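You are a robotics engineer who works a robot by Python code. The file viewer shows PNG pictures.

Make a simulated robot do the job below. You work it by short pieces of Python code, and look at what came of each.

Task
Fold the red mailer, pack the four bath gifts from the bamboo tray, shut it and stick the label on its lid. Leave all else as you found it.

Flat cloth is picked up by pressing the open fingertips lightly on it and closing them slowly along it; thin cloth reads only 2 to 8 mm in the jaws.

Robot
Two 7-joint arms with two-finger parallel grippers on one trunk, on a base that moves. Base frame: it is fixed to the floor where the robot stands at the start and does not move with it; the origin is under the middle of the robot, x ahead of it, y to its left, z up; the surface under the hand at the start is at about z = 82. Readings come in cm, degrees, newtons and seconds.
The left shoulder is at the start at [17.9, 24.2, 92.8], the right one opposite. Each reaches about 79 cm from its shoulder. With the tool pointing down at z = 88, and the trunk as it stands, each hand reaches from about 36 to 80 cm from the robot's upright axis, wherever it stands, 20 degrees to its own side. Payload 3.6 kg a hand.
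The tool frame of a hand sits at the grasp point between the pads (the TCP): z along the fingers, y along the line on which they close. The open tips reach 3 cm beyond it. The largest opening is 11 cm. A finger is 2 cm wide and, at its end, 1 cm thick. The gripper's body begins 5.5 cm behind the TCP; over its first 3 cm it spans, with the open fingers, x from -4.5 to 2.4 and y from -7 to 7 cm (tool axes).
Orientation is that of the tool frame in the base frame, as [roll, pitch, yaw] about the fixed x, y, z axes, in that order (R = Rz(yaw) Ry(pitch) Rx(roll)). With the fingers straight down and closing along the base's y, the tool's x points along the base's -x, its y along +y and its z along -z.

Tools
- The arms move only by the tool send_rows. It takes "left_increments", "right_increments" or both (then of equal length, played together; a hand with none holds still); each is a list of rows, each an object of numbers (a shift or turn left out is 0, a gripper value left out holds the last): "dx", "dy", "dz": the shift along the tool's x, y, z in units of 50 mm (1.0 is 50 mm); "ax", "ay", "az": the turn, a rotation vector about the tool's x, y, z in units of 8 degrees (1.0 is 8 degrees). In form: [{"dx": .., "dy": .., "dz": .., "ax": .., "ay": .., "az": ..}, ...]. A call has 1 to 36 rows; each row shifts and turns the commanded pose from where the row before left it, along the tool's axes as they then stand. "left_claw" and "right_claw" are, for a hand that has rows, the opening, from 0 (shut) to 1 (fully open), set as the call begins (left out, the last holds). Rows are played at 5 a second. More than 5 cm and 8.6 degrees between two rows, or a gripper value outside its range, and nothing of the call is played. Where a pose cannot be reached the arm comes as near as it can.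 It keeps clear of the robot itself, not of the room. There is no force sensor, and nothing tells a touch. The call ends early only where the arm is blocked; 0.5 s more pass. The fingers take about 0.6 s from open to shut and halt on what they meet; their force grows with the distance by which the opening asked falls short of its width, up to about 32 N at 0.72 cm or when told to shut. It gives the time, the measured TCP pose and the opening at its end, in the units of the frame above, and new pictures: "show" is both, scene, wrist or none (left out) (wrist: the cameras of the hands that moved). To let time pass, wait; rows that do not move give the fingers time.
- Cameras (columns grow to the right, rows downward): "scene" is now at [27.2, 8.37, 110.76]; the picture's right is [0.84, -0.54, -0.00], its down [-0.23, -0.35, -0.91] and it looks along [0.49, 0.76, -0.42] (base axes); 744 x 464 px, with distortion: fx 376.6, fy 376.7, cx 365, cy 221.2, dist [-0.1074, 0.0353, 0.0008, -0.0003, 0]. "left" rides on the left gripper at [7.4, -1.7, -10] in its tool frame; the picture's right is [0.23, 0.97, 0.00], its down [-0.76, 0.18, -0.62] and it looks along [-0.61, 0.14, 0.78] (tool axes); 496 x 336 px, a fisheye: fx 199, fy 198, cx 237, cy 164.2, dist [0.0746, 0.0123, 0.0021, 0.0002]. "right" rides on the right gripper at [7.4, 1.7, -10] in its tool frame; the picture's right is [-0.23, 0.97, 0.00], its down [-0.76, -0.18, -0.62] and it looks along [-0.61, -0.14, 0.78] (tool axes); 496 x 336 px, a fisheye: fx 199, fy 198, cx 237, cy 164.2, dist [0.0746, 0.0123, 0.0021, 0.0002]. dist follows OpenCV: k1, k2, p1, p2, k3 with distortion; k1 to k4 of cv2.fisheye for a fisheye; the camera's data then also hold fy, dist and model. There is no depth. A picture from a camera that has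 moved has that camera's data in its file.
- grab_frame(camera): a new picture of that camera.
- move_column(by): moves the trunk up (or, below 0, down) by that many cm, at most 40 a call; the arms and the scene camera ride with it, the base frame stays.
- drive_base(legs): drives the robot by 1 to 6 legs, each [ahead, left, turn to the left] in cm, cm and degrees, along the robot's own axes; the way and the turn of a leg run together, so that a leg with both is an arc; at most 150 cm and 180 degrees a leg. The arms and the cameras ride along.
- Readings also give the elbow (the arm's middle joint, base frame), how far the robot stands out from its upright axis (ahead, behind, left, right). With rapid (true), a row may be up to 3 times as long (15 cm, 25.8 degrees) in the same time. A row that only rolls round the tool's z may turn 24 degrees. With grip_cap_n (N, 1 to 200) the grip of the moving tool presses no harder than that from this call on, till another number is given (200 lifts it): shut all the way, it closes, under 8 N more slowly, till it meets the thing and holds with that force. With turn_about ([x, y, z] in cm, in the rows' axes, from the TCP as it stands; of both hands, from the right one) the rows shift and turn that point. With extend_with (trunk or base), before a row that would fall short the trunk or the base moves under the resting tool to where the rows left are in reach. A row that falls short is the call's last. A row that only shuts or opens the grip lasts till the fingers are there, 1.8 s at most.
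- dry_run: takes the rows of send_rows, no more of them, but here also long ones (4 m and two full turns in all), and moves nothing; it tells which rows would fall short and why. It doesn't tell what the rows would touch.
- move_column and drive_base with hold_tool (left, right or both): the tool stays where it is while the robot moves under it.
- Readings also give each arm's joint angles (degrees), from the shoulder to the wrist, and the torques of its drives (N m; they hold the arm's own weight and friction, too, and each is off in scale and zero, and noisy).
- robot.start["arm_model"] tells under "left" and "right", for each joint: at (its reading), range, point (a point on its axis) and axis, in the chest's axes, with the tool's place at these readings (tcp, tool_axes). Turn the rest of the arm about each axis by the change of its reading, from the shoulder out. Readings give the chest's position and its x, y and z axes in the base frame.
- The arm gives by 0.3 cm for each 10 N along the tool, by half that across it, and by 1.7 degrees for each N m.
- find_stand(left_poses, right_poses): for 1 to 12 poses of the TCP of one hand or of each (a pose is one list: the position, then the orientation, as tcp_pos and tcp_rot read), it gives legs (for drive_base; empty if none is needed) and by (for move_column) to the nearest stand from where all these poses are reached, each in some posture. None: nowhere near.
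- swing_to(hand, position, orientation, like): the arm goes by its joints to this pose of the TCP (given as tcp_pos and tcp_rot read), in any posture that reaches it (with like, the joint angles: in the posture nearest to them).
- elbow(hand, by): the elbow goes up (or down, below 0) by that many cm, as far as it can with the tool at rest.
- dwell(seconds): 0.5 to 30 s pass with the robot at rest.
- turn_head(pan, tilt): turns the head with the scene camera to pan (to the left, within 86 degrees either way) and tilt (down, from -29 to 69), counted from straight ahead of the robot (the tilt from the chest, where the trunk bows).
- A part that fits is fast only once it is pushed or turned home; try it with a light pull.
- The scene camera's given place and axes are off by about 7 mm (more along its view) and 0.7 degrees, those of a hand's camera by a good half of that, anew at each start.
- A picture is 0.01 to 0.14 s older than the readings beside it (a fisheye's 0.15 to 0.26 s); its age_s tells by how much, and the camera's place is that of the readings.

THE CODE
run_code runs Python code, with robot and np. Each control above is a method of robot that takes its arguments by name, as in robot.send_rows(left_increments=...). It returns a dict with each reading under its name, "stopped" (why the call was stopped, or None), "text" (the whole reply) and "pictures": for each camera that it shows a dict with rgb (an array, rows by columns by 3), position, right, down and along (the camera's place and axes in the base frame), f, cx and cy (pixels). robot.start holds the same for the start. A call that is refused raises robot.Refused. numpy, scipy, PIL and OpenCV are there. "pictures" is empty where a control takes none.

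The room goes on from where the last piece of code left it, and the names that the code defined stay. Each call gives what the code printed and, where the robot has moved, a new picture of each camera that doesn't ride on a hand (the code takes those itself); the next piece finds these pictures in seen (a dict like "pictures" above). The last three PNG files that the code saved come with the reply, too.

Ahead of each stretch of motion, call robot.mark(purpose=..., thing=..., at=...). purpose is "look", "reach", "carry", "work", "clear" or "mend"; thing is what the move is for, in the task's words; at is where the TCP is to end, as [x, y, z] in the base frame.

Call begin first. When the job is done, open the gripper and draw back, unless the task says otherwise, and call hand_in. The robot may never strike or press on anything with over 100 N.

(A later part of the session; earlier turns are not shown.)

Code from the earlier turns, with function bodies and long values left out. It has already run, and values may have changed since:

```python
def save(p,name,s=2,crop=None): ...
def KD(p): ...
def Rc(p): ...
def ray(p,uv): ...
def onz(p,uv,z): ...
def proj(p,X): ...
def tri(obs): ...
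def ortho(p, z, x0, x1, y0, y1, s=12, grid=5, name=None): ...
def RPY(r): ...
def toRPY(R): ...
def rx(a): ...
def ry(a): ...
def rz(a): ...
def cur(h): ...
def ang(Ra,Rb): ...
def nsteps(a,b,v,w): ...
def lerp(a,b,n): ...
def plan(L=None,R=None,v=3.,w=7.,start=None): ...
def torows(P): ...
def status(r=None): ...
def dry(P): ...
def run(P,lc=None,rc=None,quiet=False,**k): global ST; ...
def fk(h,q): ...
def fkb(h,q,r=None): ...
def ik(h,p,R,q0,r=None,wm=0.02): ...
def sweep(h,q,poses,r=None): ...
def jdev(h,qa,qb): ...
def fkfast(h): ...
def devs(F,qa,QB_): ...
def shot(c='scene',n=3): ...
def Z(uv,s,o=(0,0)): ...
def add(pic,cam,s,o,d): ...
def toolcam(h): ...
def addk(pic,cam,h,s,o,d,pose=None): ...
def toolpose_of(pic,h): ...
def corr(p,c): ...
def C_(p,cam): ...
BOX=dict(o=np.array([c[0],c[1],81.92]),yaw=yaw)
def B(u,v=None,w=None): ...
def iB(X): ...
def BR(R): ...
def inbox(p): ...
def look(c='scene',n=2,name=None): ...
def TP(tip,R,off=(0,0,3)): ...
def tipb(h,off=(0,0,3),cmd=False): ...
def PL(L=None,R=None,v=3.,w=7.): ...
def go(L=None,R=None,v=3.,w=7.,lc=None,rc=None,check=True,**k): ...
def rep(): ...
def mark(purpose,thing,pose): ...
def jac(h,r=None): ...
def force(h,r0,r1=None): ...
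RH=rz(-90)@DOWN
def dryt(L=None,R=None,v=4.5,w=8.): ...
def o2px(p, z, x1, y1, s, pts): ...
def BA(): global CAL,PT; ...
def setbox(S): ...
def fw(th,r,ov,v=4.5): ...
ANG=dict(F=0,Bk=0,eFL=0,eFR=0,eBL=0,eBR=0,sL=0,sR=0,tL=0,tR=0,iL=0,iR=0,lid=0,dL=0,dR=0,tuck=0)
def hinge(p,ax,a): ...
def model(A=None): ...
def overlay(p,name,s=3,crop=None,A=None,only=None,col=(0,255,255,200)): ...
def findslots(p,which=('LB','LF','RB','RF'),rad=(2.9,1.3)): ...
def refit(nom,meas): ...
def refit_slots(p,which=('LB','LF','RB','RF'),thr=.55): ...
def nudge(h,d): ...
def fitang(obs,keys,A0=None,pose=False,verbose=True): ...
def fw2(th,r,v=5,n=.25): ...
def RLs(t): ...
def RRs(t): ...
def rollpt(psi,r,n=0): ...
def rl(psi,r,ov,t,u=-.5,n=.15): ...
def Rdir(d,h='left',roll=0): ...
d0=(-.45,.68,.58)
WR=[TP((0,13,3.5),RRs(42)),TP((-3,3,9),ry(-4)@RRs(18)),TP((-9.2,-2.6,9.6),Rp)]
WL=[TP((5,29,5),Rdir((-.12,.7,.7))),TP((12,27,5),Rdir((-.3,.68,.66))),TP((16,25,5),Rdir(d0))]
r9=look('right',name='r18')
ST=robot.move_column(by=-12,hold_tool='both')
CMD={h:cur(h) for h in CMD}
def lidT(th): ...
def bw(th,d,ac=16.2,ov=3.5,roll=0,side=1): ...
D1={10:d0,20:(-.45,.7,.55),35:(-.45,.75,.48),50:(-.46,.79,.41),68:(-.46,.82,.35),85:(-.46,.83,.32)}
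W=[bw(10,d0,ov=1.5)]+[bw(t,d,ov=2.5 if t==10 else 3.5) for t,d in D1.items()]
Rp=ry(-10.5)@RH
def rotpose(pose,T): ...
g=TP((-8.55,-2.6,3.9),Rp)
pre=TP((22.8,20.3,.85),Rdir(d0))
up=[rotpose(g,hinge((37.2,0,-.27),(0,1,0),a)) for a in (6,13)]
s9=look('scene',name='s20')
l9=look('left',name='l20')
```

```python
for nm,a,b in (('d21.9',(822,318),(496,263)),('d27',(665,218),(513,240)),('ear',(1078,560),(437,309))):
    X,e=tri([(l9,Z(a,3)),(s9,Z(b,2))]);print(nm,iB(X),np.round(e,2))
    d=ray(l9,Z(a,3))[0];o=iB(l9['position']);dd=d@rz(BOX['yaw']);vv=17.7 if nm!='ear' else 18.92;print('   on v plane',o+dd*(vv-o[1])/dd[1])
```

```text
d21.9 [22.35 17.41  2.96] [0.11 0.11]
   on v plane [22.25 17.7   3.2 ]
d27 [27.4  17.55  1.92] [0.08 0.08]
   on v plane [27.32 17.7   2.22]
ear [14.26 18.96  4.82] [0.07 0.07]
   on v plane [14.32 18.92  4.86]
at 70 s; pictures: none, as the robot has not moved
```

```python
ins=TP((24.9,16.7,.9),Rdir(d0))
mark('reach','red mailer lid',ins)
go([ins],None,v=1.4)
mark('carry','red mailer',g)
go(None,[up[0],g],v=1.8)
RHc=RH
hb=TP((-2,-3,-.55),RHc)
mark('reach','red mailer base',hb)
go(None,[TP((-8.9,-2.6,5.5),Rp),TP((-9.2,-2.6,8.8),Rp),TP((-5,-2.8,9.3),ry(-4)@RH),TP((-2.2,-3,7),RHc),TP((-2,-3,1.6),RHc),hb],v=[1,2,2.5,2.5,2.7,.75],rc=6/11)
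s9=look('scene',name='s21');l9=look('left',name='l21');r9=look('right',name='r21')
ANG['Bk']=10
overlay(s9,'a',3,(80,100,580,380));overlay(l9,'b',2.5);overlay(r9,'c',2.5)
```

```text
left tip [24.85 16.7   0.65] err [-0.04  0.   -0.24] [ 0.1  0.1 -0.2] w 0.0 q [ 91  30 -93  42 -51  57 -93] tq [13.12  0.42  8.09 -0.61  0.91 -0.04  0.15]
  right tip [-6.43 -2.68 14.08] err [ 0.   -0.07 -0.  ] [-0.3 -0.2 -0.7] w 0.25 q [ 118   10  -89  102 -109  110  -28] tq [12.71  2.37  7.21 -1.92 -0.05 -0.45 -0.1 ]
  left tip [24.88 16.67  0.66] err [-0.01 -0.03 -0.23] [ 0.1  0.1 -0.2] w 0.0 q [ 91  30 -93  42 -51  57 -92] tq [12.92  0.01  8.65 -1.13  0.99 -0.06  0.11]
  right tip [-8.46 -2.64  3.82] err [ 0.09 -0.03 -0.08] [ 0.  -0.  -0.3] w 0.25 q [ 110    7  -98  116 -129  102   -7] tq [11.06  1.07  6.53 -0.78 -0.08 -0.56 -0.37]
  err right [ 0.05 -0.12  0.69] 0.2
  left tip [24.85 16.65  0.7 ] err [-0.05 -0.05 -0.19] [ 0.1  0.1 -0.1] w 0.0 q [ 91  30 -93  42 -51  57 -92] tq [12.59 -0.34  8.2  -0.73  1.01  0.25  0.08]
  right tip [-1.92 -3.11  0.14] err [ 0.07 -0.11  0.69] [-0.1 -0.1 -0.1] w 5.96 q [ 105   10 -100   97 -120   96  -28] tq [ 7.58 -0.9   1.47 -0.63  0.1  -0.37  0.15]
at 76 s; pictures: scene, a.png, b.png, c.png
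```

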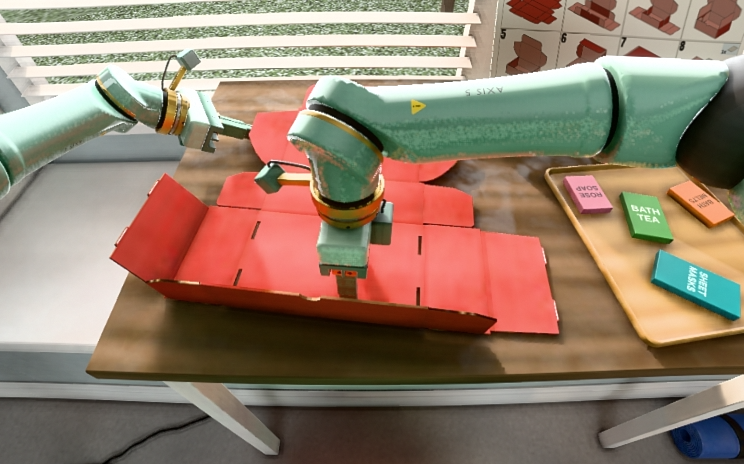

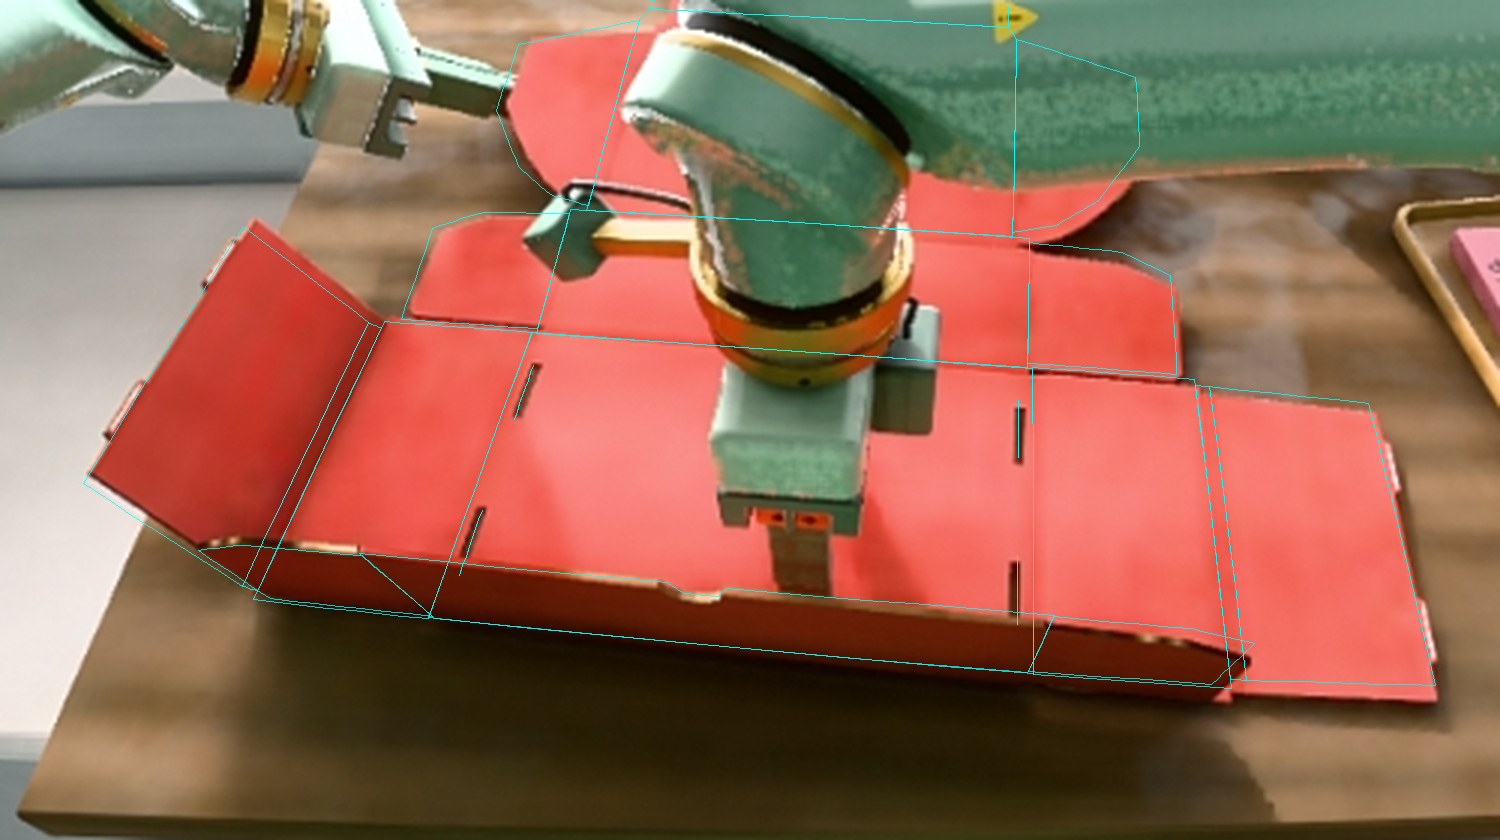

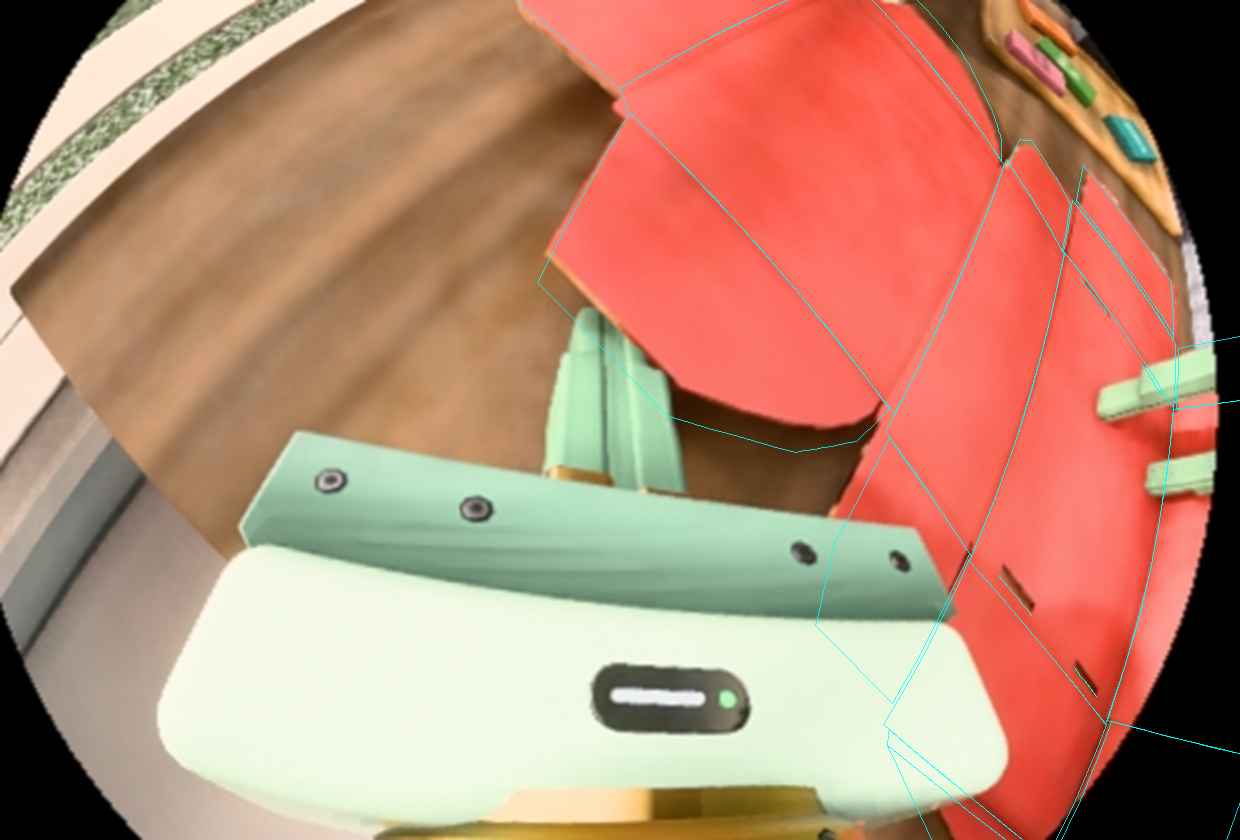

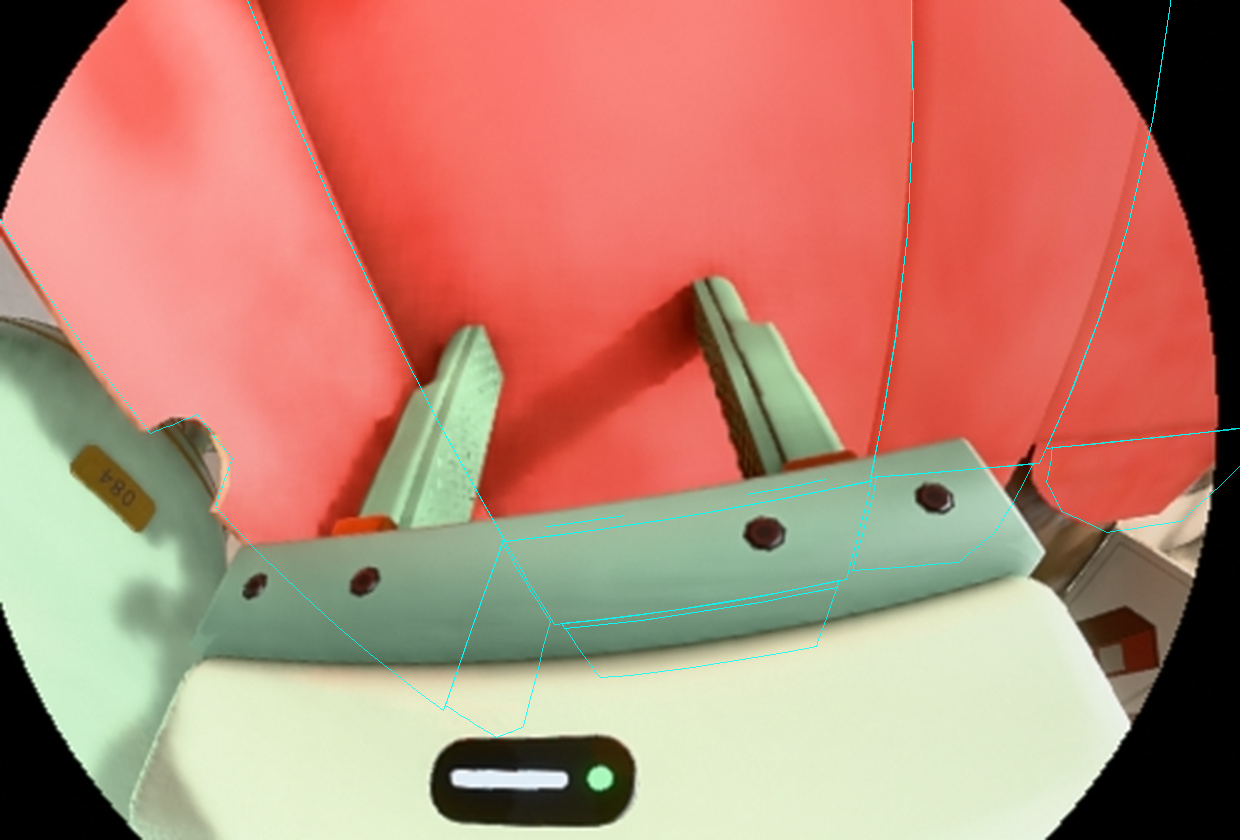

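```python
refit_slots(s9,thr=.45)
print(tipb('left'))
CMD['left']=(CMD['left'][0]+[0,0,-.18],CMD['left'][1])
W=[bw(14,(-.45,.71,.54),ov=3.3,ac=16.0),bw(22,(-.45,.73,.52),ov=3.7,ac=16.0),bw(35,(-.45,.76,.47),ov=3.8,ac=16.0),bw(50,(-.46,.79,.41),ov=3.8,ac=16.0)]
for w in W: print(iB(w[0]+w[1]@[0,0,3]))
mark('work','red mailer back wall',W[-1])
go(W,[nudge('right',(0,0,-.15))],v=[1,1.6,2,2])
s9=look('scene',name='s22');l9=look('left',name='l22')
ANG['Bk']=45
overlay(s9,'a',2);overlay(l9,'b',2.5)
```

```text
{'LB': (array([ 4.23, 11.32,  0.  ]), 0.84), 'LF': (array([-3.33, 11.53,  0.  ]), 0.69), 'RB': (array([  3.68, -11.47,   0.  ]), 0.84), 'RF': (array([ -3.83, -11.32,   0.  ]), 0.69)}
shift [0.19 0.01] turn -1.32 resid 0.32
[24.27 17.2   0.7 ]
[24.97 16.09  1.05]
[24.6  15.74  3.08]
[23.14 15.52  6.5 ]
[20.59 15.38  9.98]
  err right [ 0.21 -0.14  0.76] 0.4
  left tip [20.53 15.28  9.86] err [-0.03 -0.1  -0.11] [ 0.2  0.2 -0.5] w 0.0 q [ 94  43 -89  64 -44  54 -91] tq [13.1   0.08 11.85 -0.75  1.23  0.09  0.08]
  right tip [-1.88 -3.15  0.06] err [ 0.24 -0.09  0.76] [ 0.  -0.1 -0.4] w 5.94 q [ 103   10  -99   96 -121   98  -28] tq [ 6.09 -0.89  0.4   0.1   0.03 -0.54  0.06]
at 78 s; pictures: scene, a.png, b.png
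```

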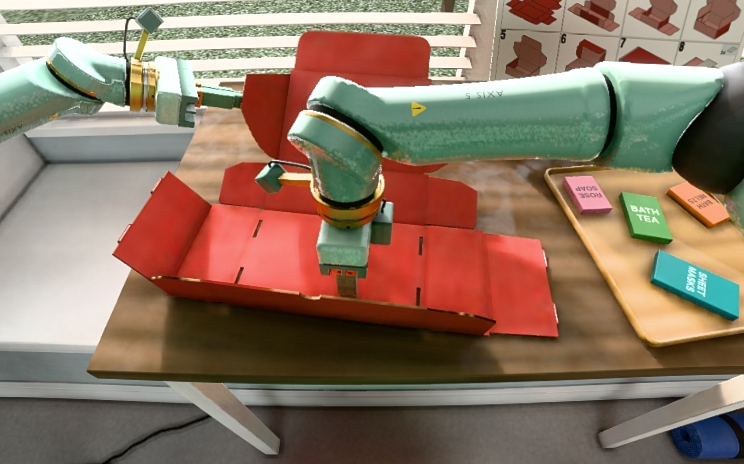

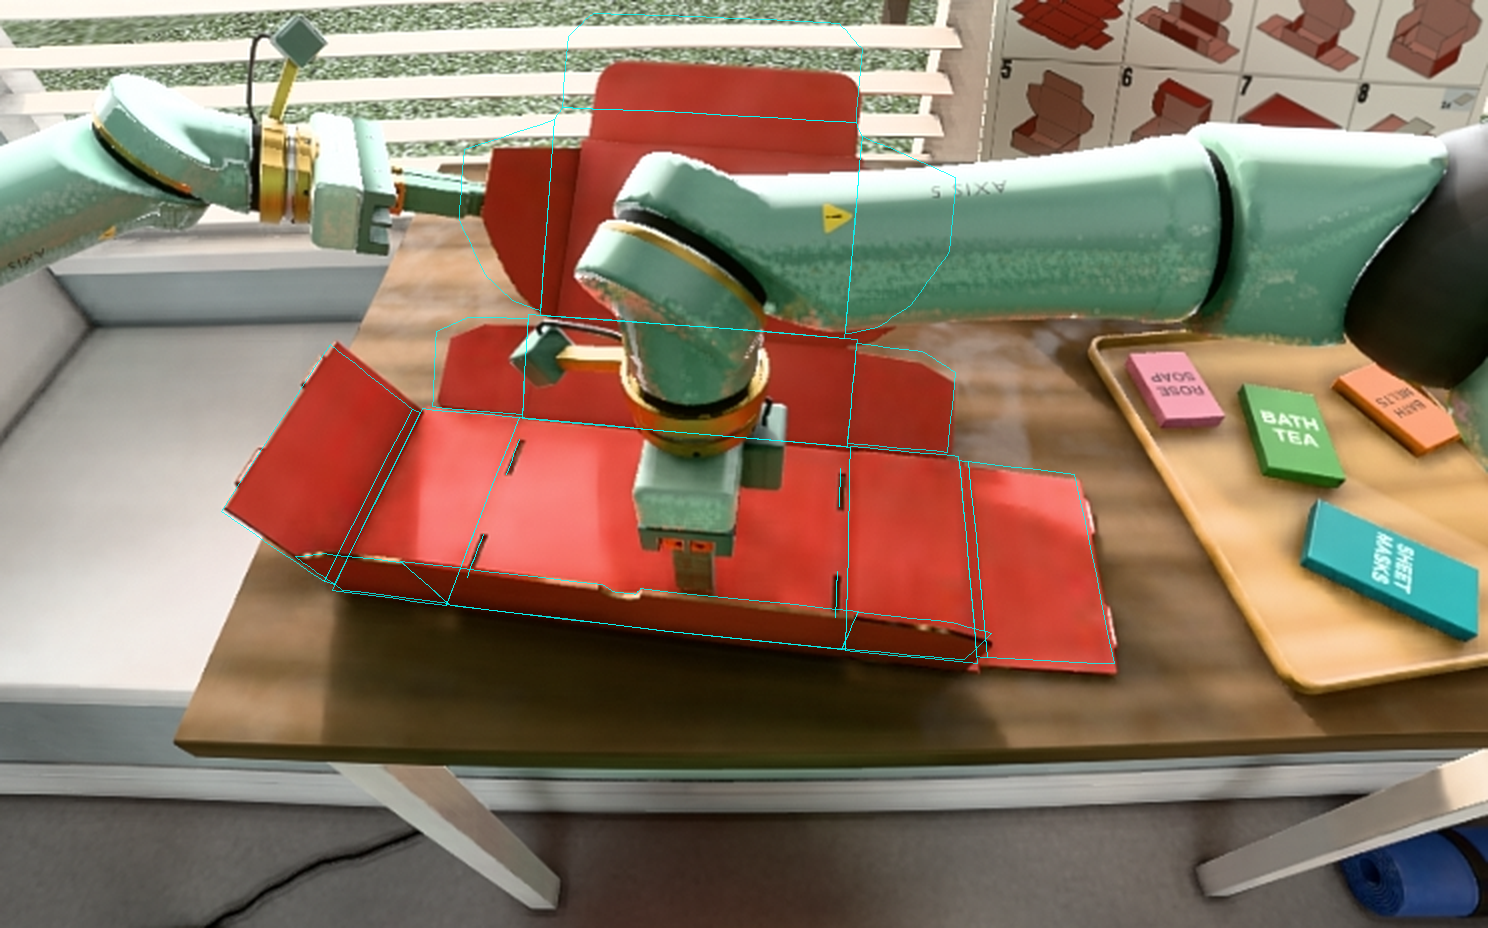

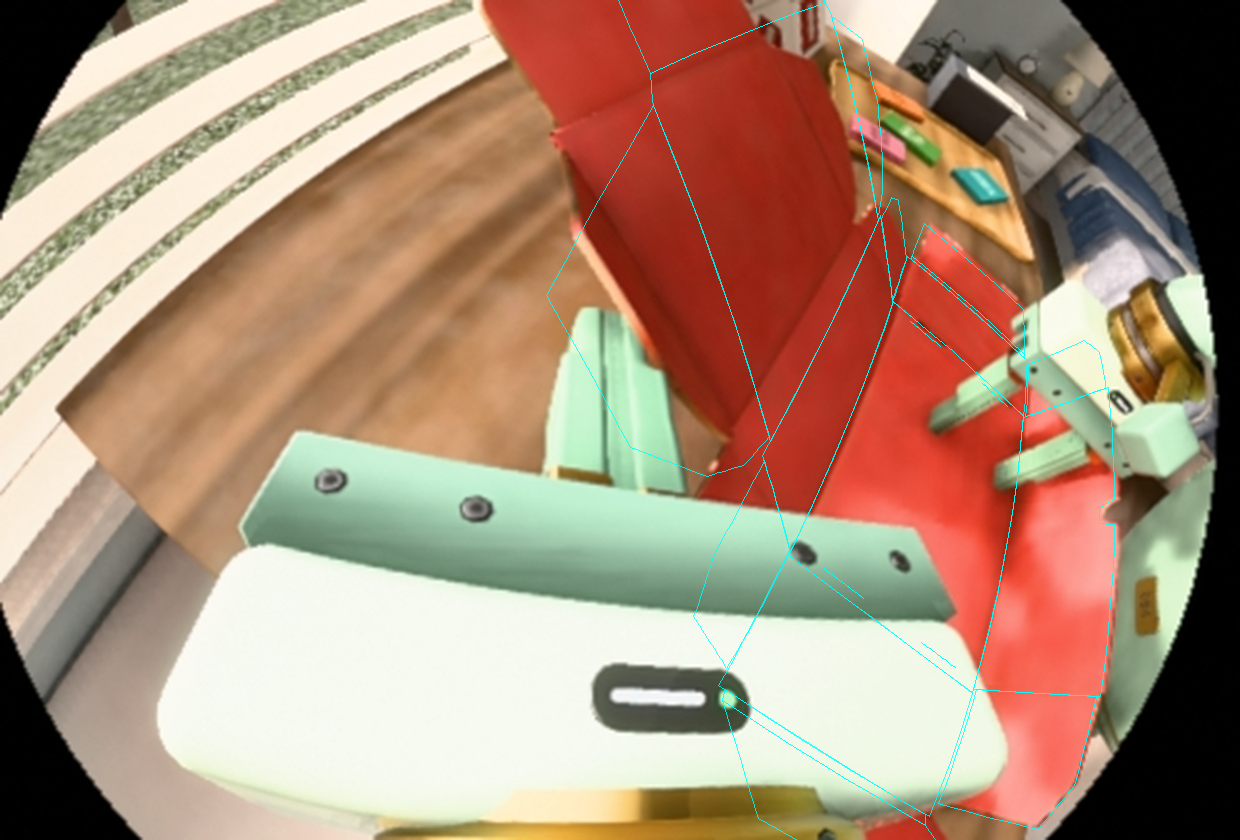

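```python
x=fitang([(s9,'eBR',(13.6,-18.92),Z((954,381),2)),(s9,'eBL',(13.6,18.92),Z((452,338),2)),(s9,'lid',(30.3,10.5),Z((588,141),2)),(s9,'tuck',(37.2,8.8),Z((612,62),2)),(s9,'tuck',(37.2,-8.8),Z((843,75),2)),(s9,'dL',(27,17.7),Z((491,149),2)),(s9,'dL',(21.9,17.7),Z((483,215),2)),
 (l9,'lid',(30.3,10.5),Z((553,130),2.5)),(l9,'dL',(27,17.7),Z((573,218),2.5)),(l9,'dL',(21.9,17.7),Z((655,362),2.5)),
 (s9,'base',(4.08,11.45),Z((515,456),2)),(s9,'base',(4.08,-11.45),Z((841,492),2)),(s9,'iR',(-7.05,-27.9),Z((1116,672),2)),(s9,'iR',(7.05,-27.9),Z((1076,477),2))],['Bk','lid','dL'],dict(Bk=35,dL=30),pose=True)
def applyfit(keys,x,pose=True):
    ANG.update(dict(zip(keys,[float(a) for a in x[:len(keys)]])))
    if pose: BOX['o']=B(x[-3],x[-2],0);BOX['yaw']+=x[-1]
applyfit(['Bk','lid','dL'],x)
M,T=model();t=tipb('left');print('tip in dust frame',(np.linalg.inv(T['dL'])@np.r_[t,1])[:3],'in lid frame',(np.linalg.inv(T['lid'])@np.r_[t,1])[:3])
overlay(s9,'a',4,(150,20,400,240));overlay(l9,'b',2.5)
```

```text
{'Bk': np.float64(27.2), 'lid': np.float64(5.8), 'dL': np.float64(42.0)} [ 0.16 -0.03 -1.34] res [1.03 3.54 1.6  6.3  0.12 3.31 3.33 3.39 3.46 6.06 2.18 1.97 1.59 1.36]
tip in dust frame [23.43 16.11 -1.46] in lid frame [23.43 15.77  2.34]
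at 78 s; pictures: a.png, b.png
```

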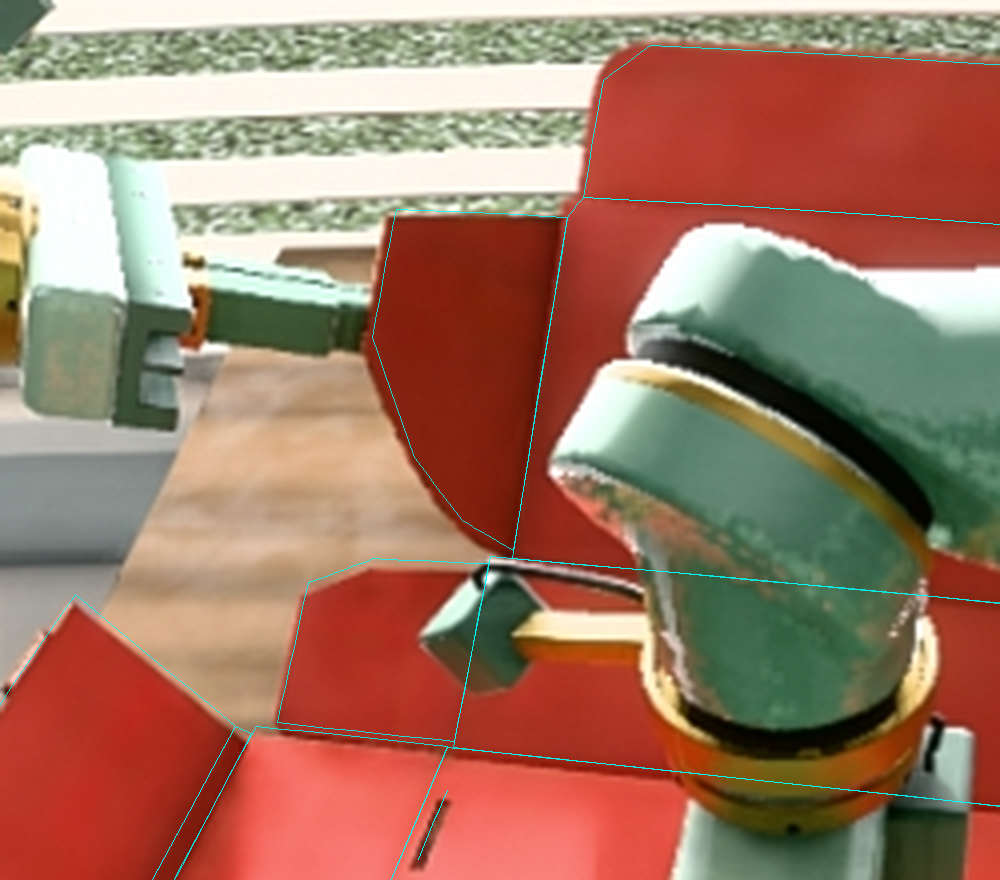

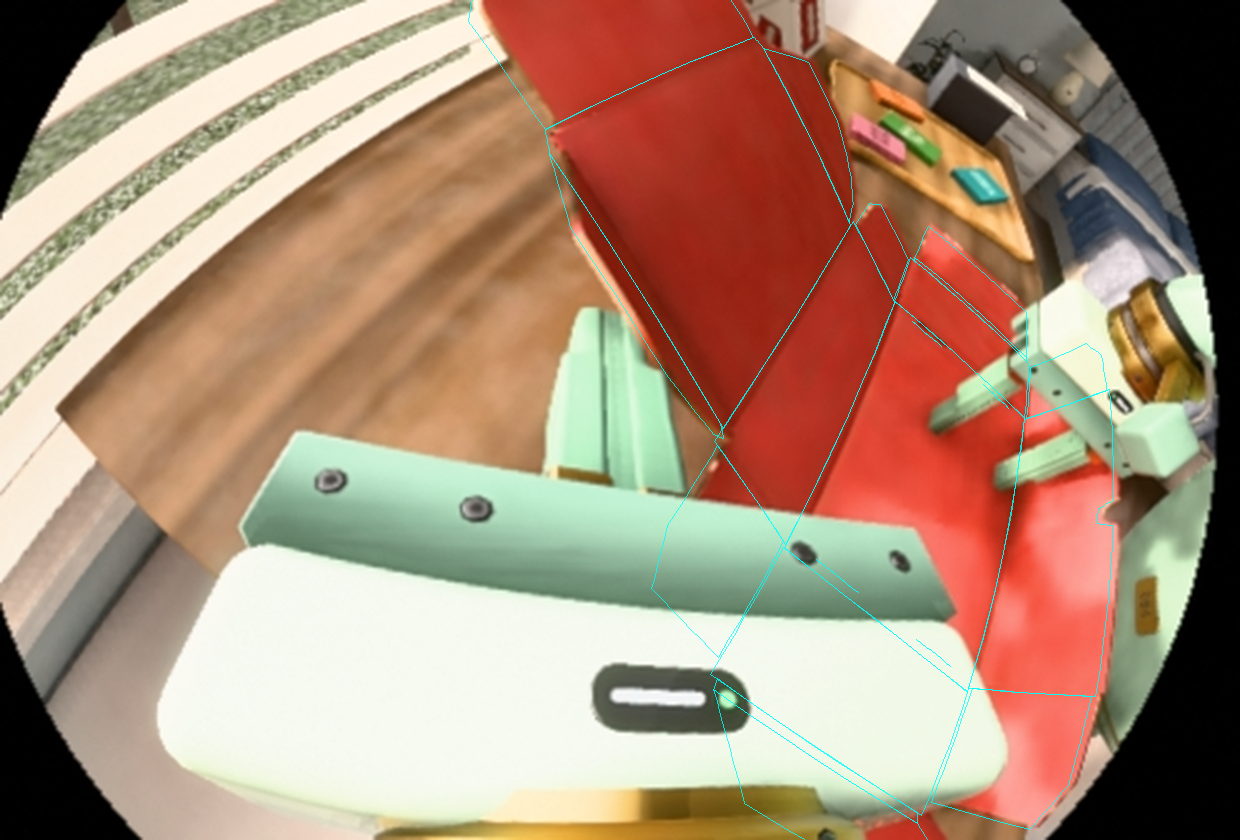

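```python
def bw2(th,d,v=13.5,r=15.7):
    a=np.radians(th);return TP((7.7+r*np.cos(a),v,r*np.sin(a)),Rdir(d))
W=[bw2(33.5,(-.45,.79,.41),14.6),bw2(30.5,(-.44,.80,.40),13.4),bw2(45,(-.38,.84,.38),13.3),bw2(60,(-.32,.88,.35),13.3)]
print(dryt(W+[bw2(75,(-.3,.9,.32)),bw2(90,(-.28,.9,.33))],None))
mark('work','red mailer back wall',W[-1])
go(W,None,v=[1,1,1.8,2])
s9=look('scene',name='s23');l9=look('left',name='l23')
ANG.update(Bk=55,dL=30)
overlay(s9,'a',2);overlay(l9,'b',2.5)
```

```text
(6, 'every row is in reach')
  left tip [15.58 13.15 13.63] err [ 0.04 -0.14  0.03] [-0.1  0.2 -0.1] w 0.0 q [ 95  46 -86  70 -45  64 -97] tq [11.4   0.76 10.84 -0.7   1.02  0.08  0.09]
  right tip [-1.97 -3.17  0.06] err [ 0.23 -0.09  0.76] [ 0.  -0.1 -0.4] w 5.96 q [ 103   10  -99   96 -121   98  -28] tq [ 6.26 -0.9   0.42  0.16  0.07 -0.35  0.07]
at 81 s; pictures: scene, a.png, b.png
```

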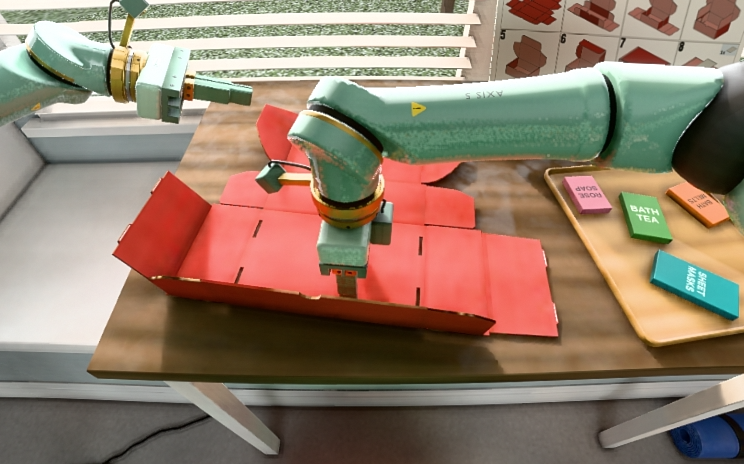

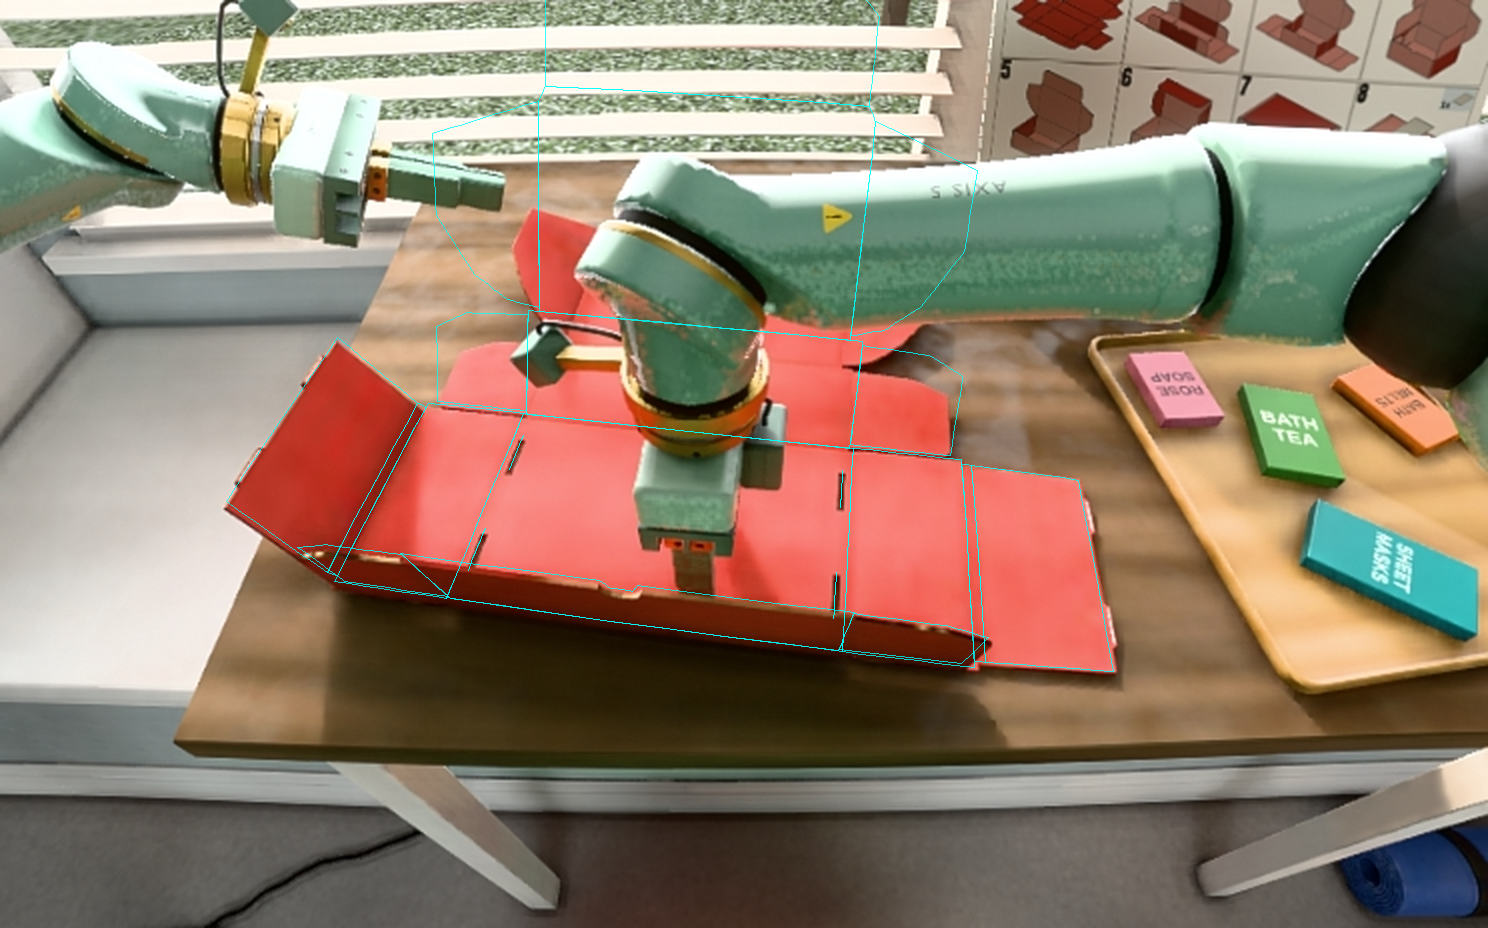

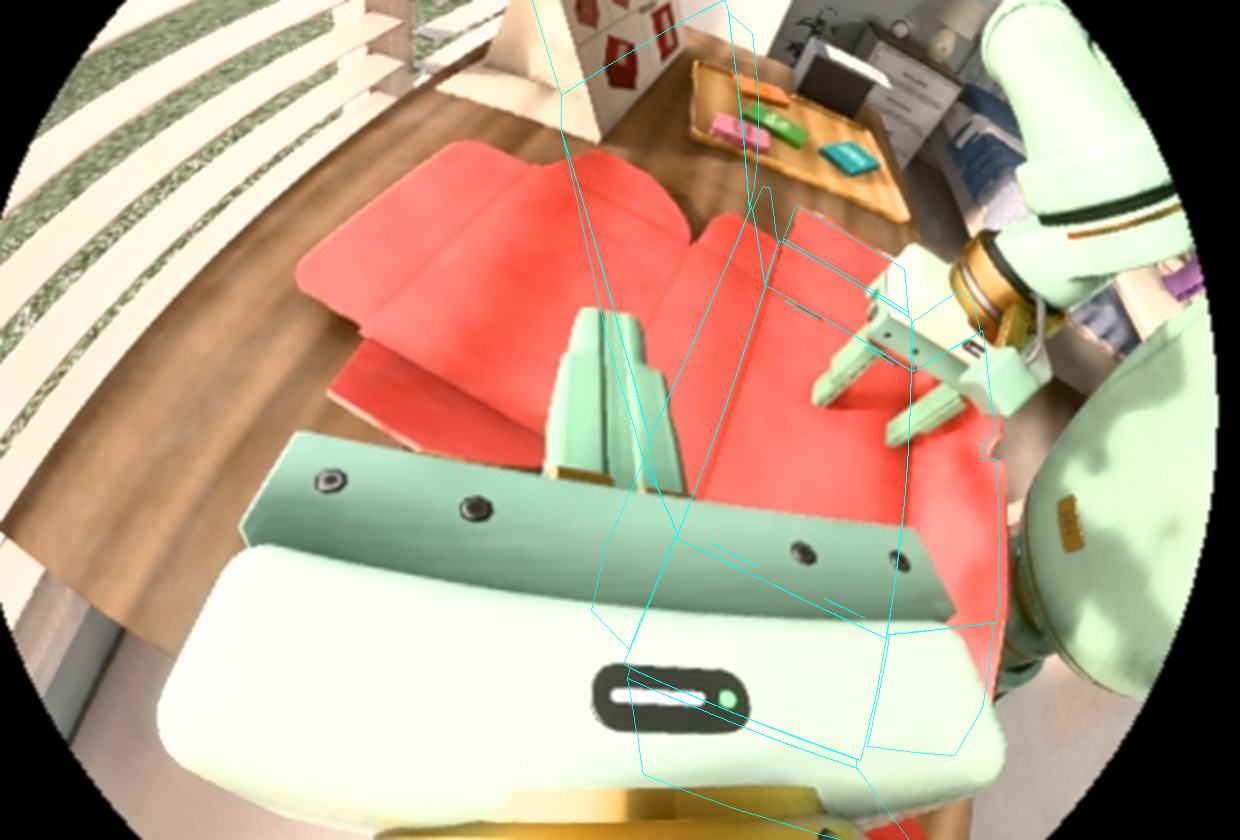

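```python
x=fitang([(s9,'eBR',(13.6,-18.92),Z((948,397),2)),(s9,'eBL',(13.6,18.92),Z((462,351),2)),(s9,'dL',(27,17.7),Z((530,209),2)),(s9,'dL',(21.9,17.7),Z((513,247),2)),
 (l9,'lid',(30.3,10.5),Z((358,325),2.5)),(l9,'lid',(30.3,-10.5),Z((533,165),2.5)),(l9,'dL',(27,17.7),Z((328,394),2.5)),(l9,'dL',(21.9,17.7),Z((420,452),2.5)),(l9,'dR',(27,-17.7),Z((601,152),2.5)),(l9,'lid',(15.4,-11.2),Z((691,243),2.5)),
 (s9,'base',(4.08,11.45),Z((515,456),2)),(s9,'base',(4.08,-11.45),Z((841,492),2)),(s9,'base',(-4.08,11.45),Z((476,555),2)),(s9,'iR',(-7.05,-27.9),Z((1116,672),2)),(s9,'iR',(7.05,-27.9),Z((1076,477),2))],['Bk','lid','dL'],dict(Bk=10,lid=0,dL=45),pose=True)
applyfit(['Bk','lid','dL'],x)
overlay(s9,'a',3,(80,60,580,360));overlay(l9,'b',3,(60,20,460,260));r9=look('right');overlay(r9,'c',2.5)
```

```text
{'Bk': np.float64(4.0), 'lid': np.float64(1.2), 'dL': np.float64(36.2)} [-0.39 -0.14  0.47] res [0.36 0.46 1.05 0.72 0.6  1.71 0.36 0.92 1.45 1.36 0.56 0.72 0.39 0.89 2.28]
at 81 s; pictures: a.png, b.png, c.png
```

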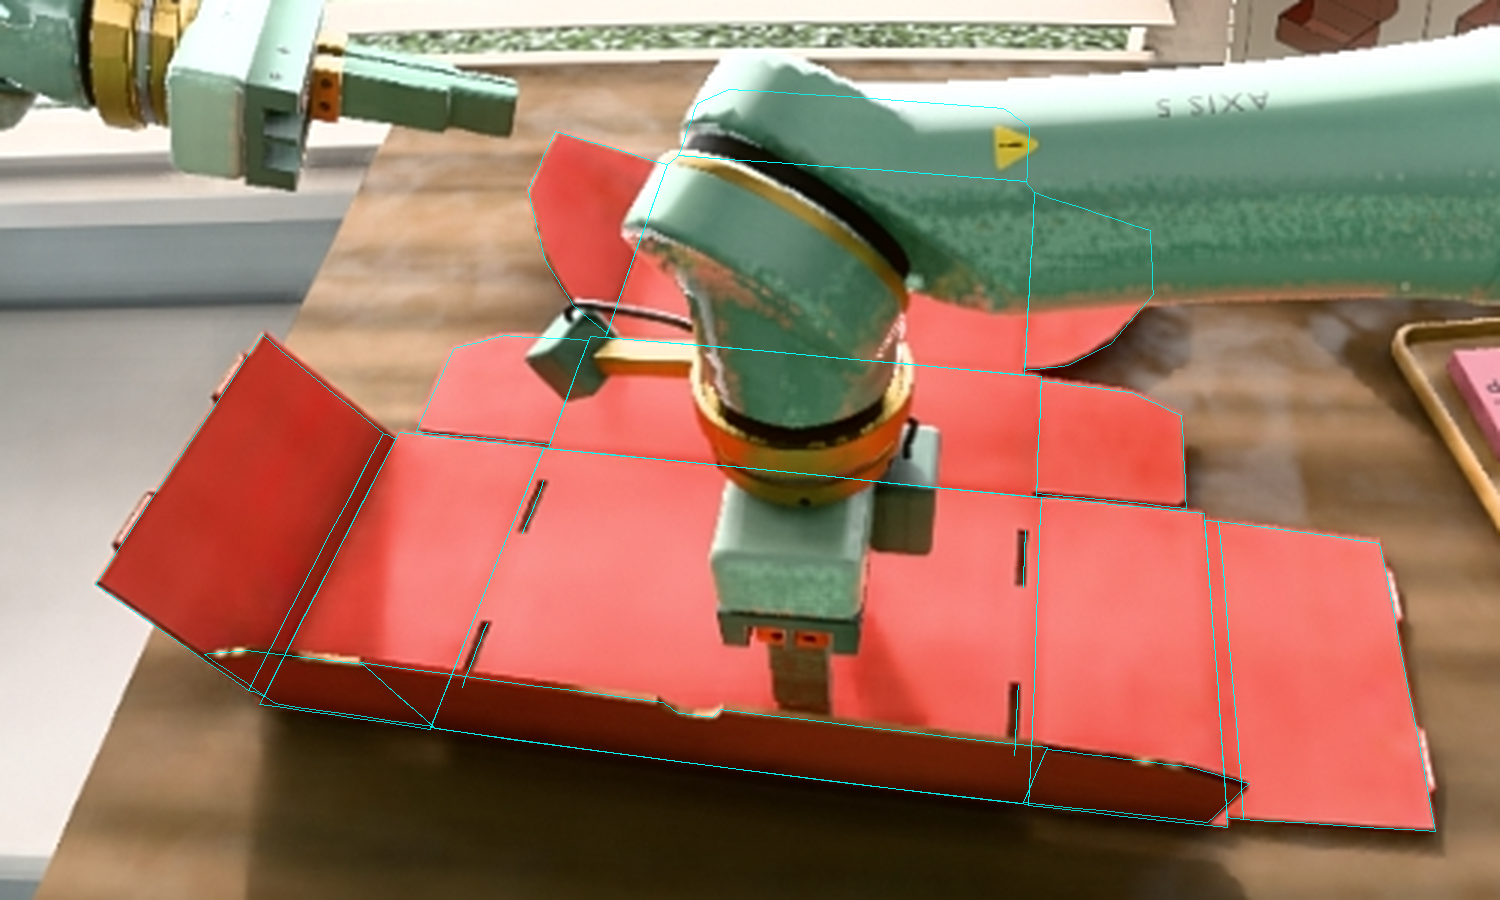

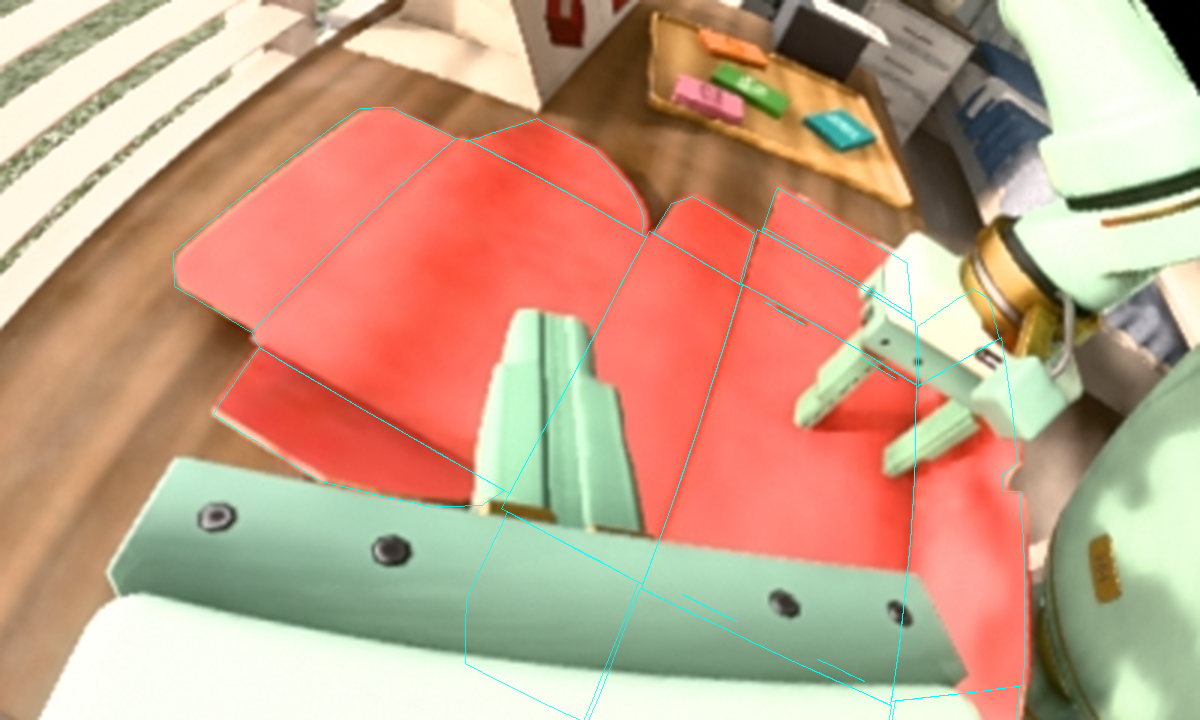

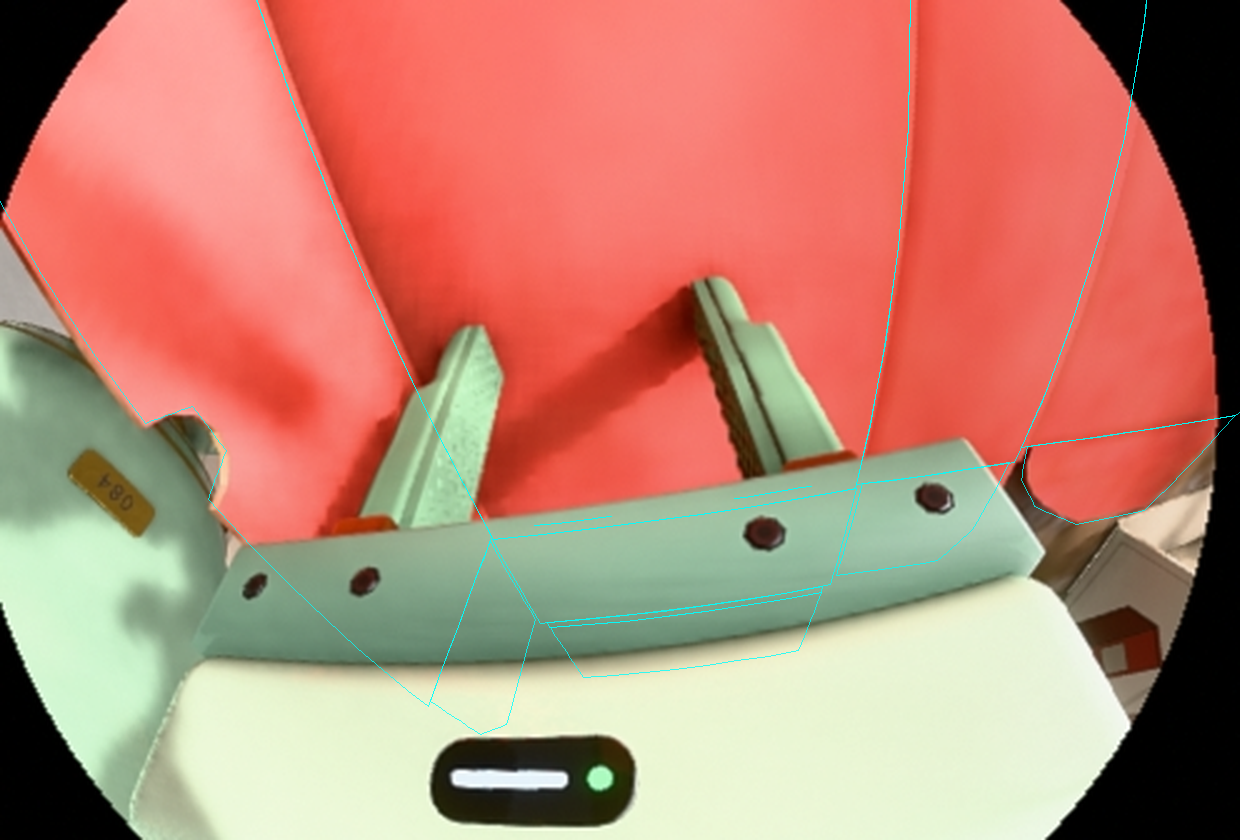

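```python
def fork(th,gam,phi,lid=0,s1=1.6,a=15.8,back=0,side=1):
    k='dL' if side>0 else 'dR'
    _,T=model({'Bk':th,'lid':lid,k:gam});Td=T[k];ph=np.radians(phi)
    d=np.array([np.sin(ph),side*np.cos(ph),0]);x=np.array([np.cos(ph),-side*np.sin(ph),0]);z=-d
    R=Td[:3,:3]@np.stack([x,np.cross(z,x),z],1)
    tip=(Td@np.r_[np.array([7.7+a,side*(11+s1),-.13])+back*d,1])[:3]
    return TP(tip,R)
f0=fork(4,38,-28,1.2,s1=1.7)
W=[TP((16,20,11),rz(-BOX['yaw'])@lerp(CMD['left'],f0,2)[0][1]),fork(4,38,-28,1.2,back=8),f0]
S1=[fork(12,36,-27,2),fork(25,32,-22,5),fork(42,27,-12,6),fork(62,20,3,5),fork(86,12,18,5)]
S2=[fork(110,8,28,5),fork(138,4,40,7)]
for w in W+S1+S2: print(iB(w[0]+w[1]@[0,0,3]),-(rz(-BOX['yaw'])@w[1])[:,2])
print(dryt(W+S1+S2,None,4.9,8.5))
mark('mend','red mailer lid flap',f0)
go(W[:2],None,v=3,lc=2.4/11)
l9=look('left',name='l24');overlay(l9,'b',3)
s9=look('scene',name='s24');overlay(s9,'a',4,(130,20,400,240))
```

```text
[16. 20. 11.] [-0.45  0.8   0.39]
[19.23 17.91  6.14] [-0.52  0.7   0.5 ]
[23.36 12.42  2.21] [-0.52  0.7   0.5 ]
[22.89 12.37  4.37] [-0.57  0.72  0.4 ]
[21.32 12.43  7.95] [-0.57  0.79  0.24]
[18.38 12.48 11.59] [-0.47  0.87  0.14]
[14.08 12.55 14.42] [-0.29  0.94  0.18]
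[ 7.88 12.59 15.78] [-0.2   0.93  0.31]
[ 1.55 12.6  14.53] [-0.31  0.87  0.37]
[-4.65 12.61  9.8 ] [-0.56  0.76  0.32]
(31, 'every row is in reach')
  left tip [19.34 17.72  6.16] err [ 0.11 -0.19  0.03] [ 0.3  0.1 -0. ] w 2.4 q [ 101   46 -105   71  -36   41  -22] tq [11.13 -0.2  10.77 -1.74  0.64 -0.12  0.08]
  right tip [-1.61 -3.02  0.06] err [ 0.23 -0.09  0.76] [ 0.1 -0.1 -0.4] w 5.96 q [ 104   10  -99   97 -121   98  -28] tq [ 6.07 -0.64  0.44 -0.01  0.05 -0.42  0.2 ]
at 84 s; pictures: scene, b.png, a.png
```

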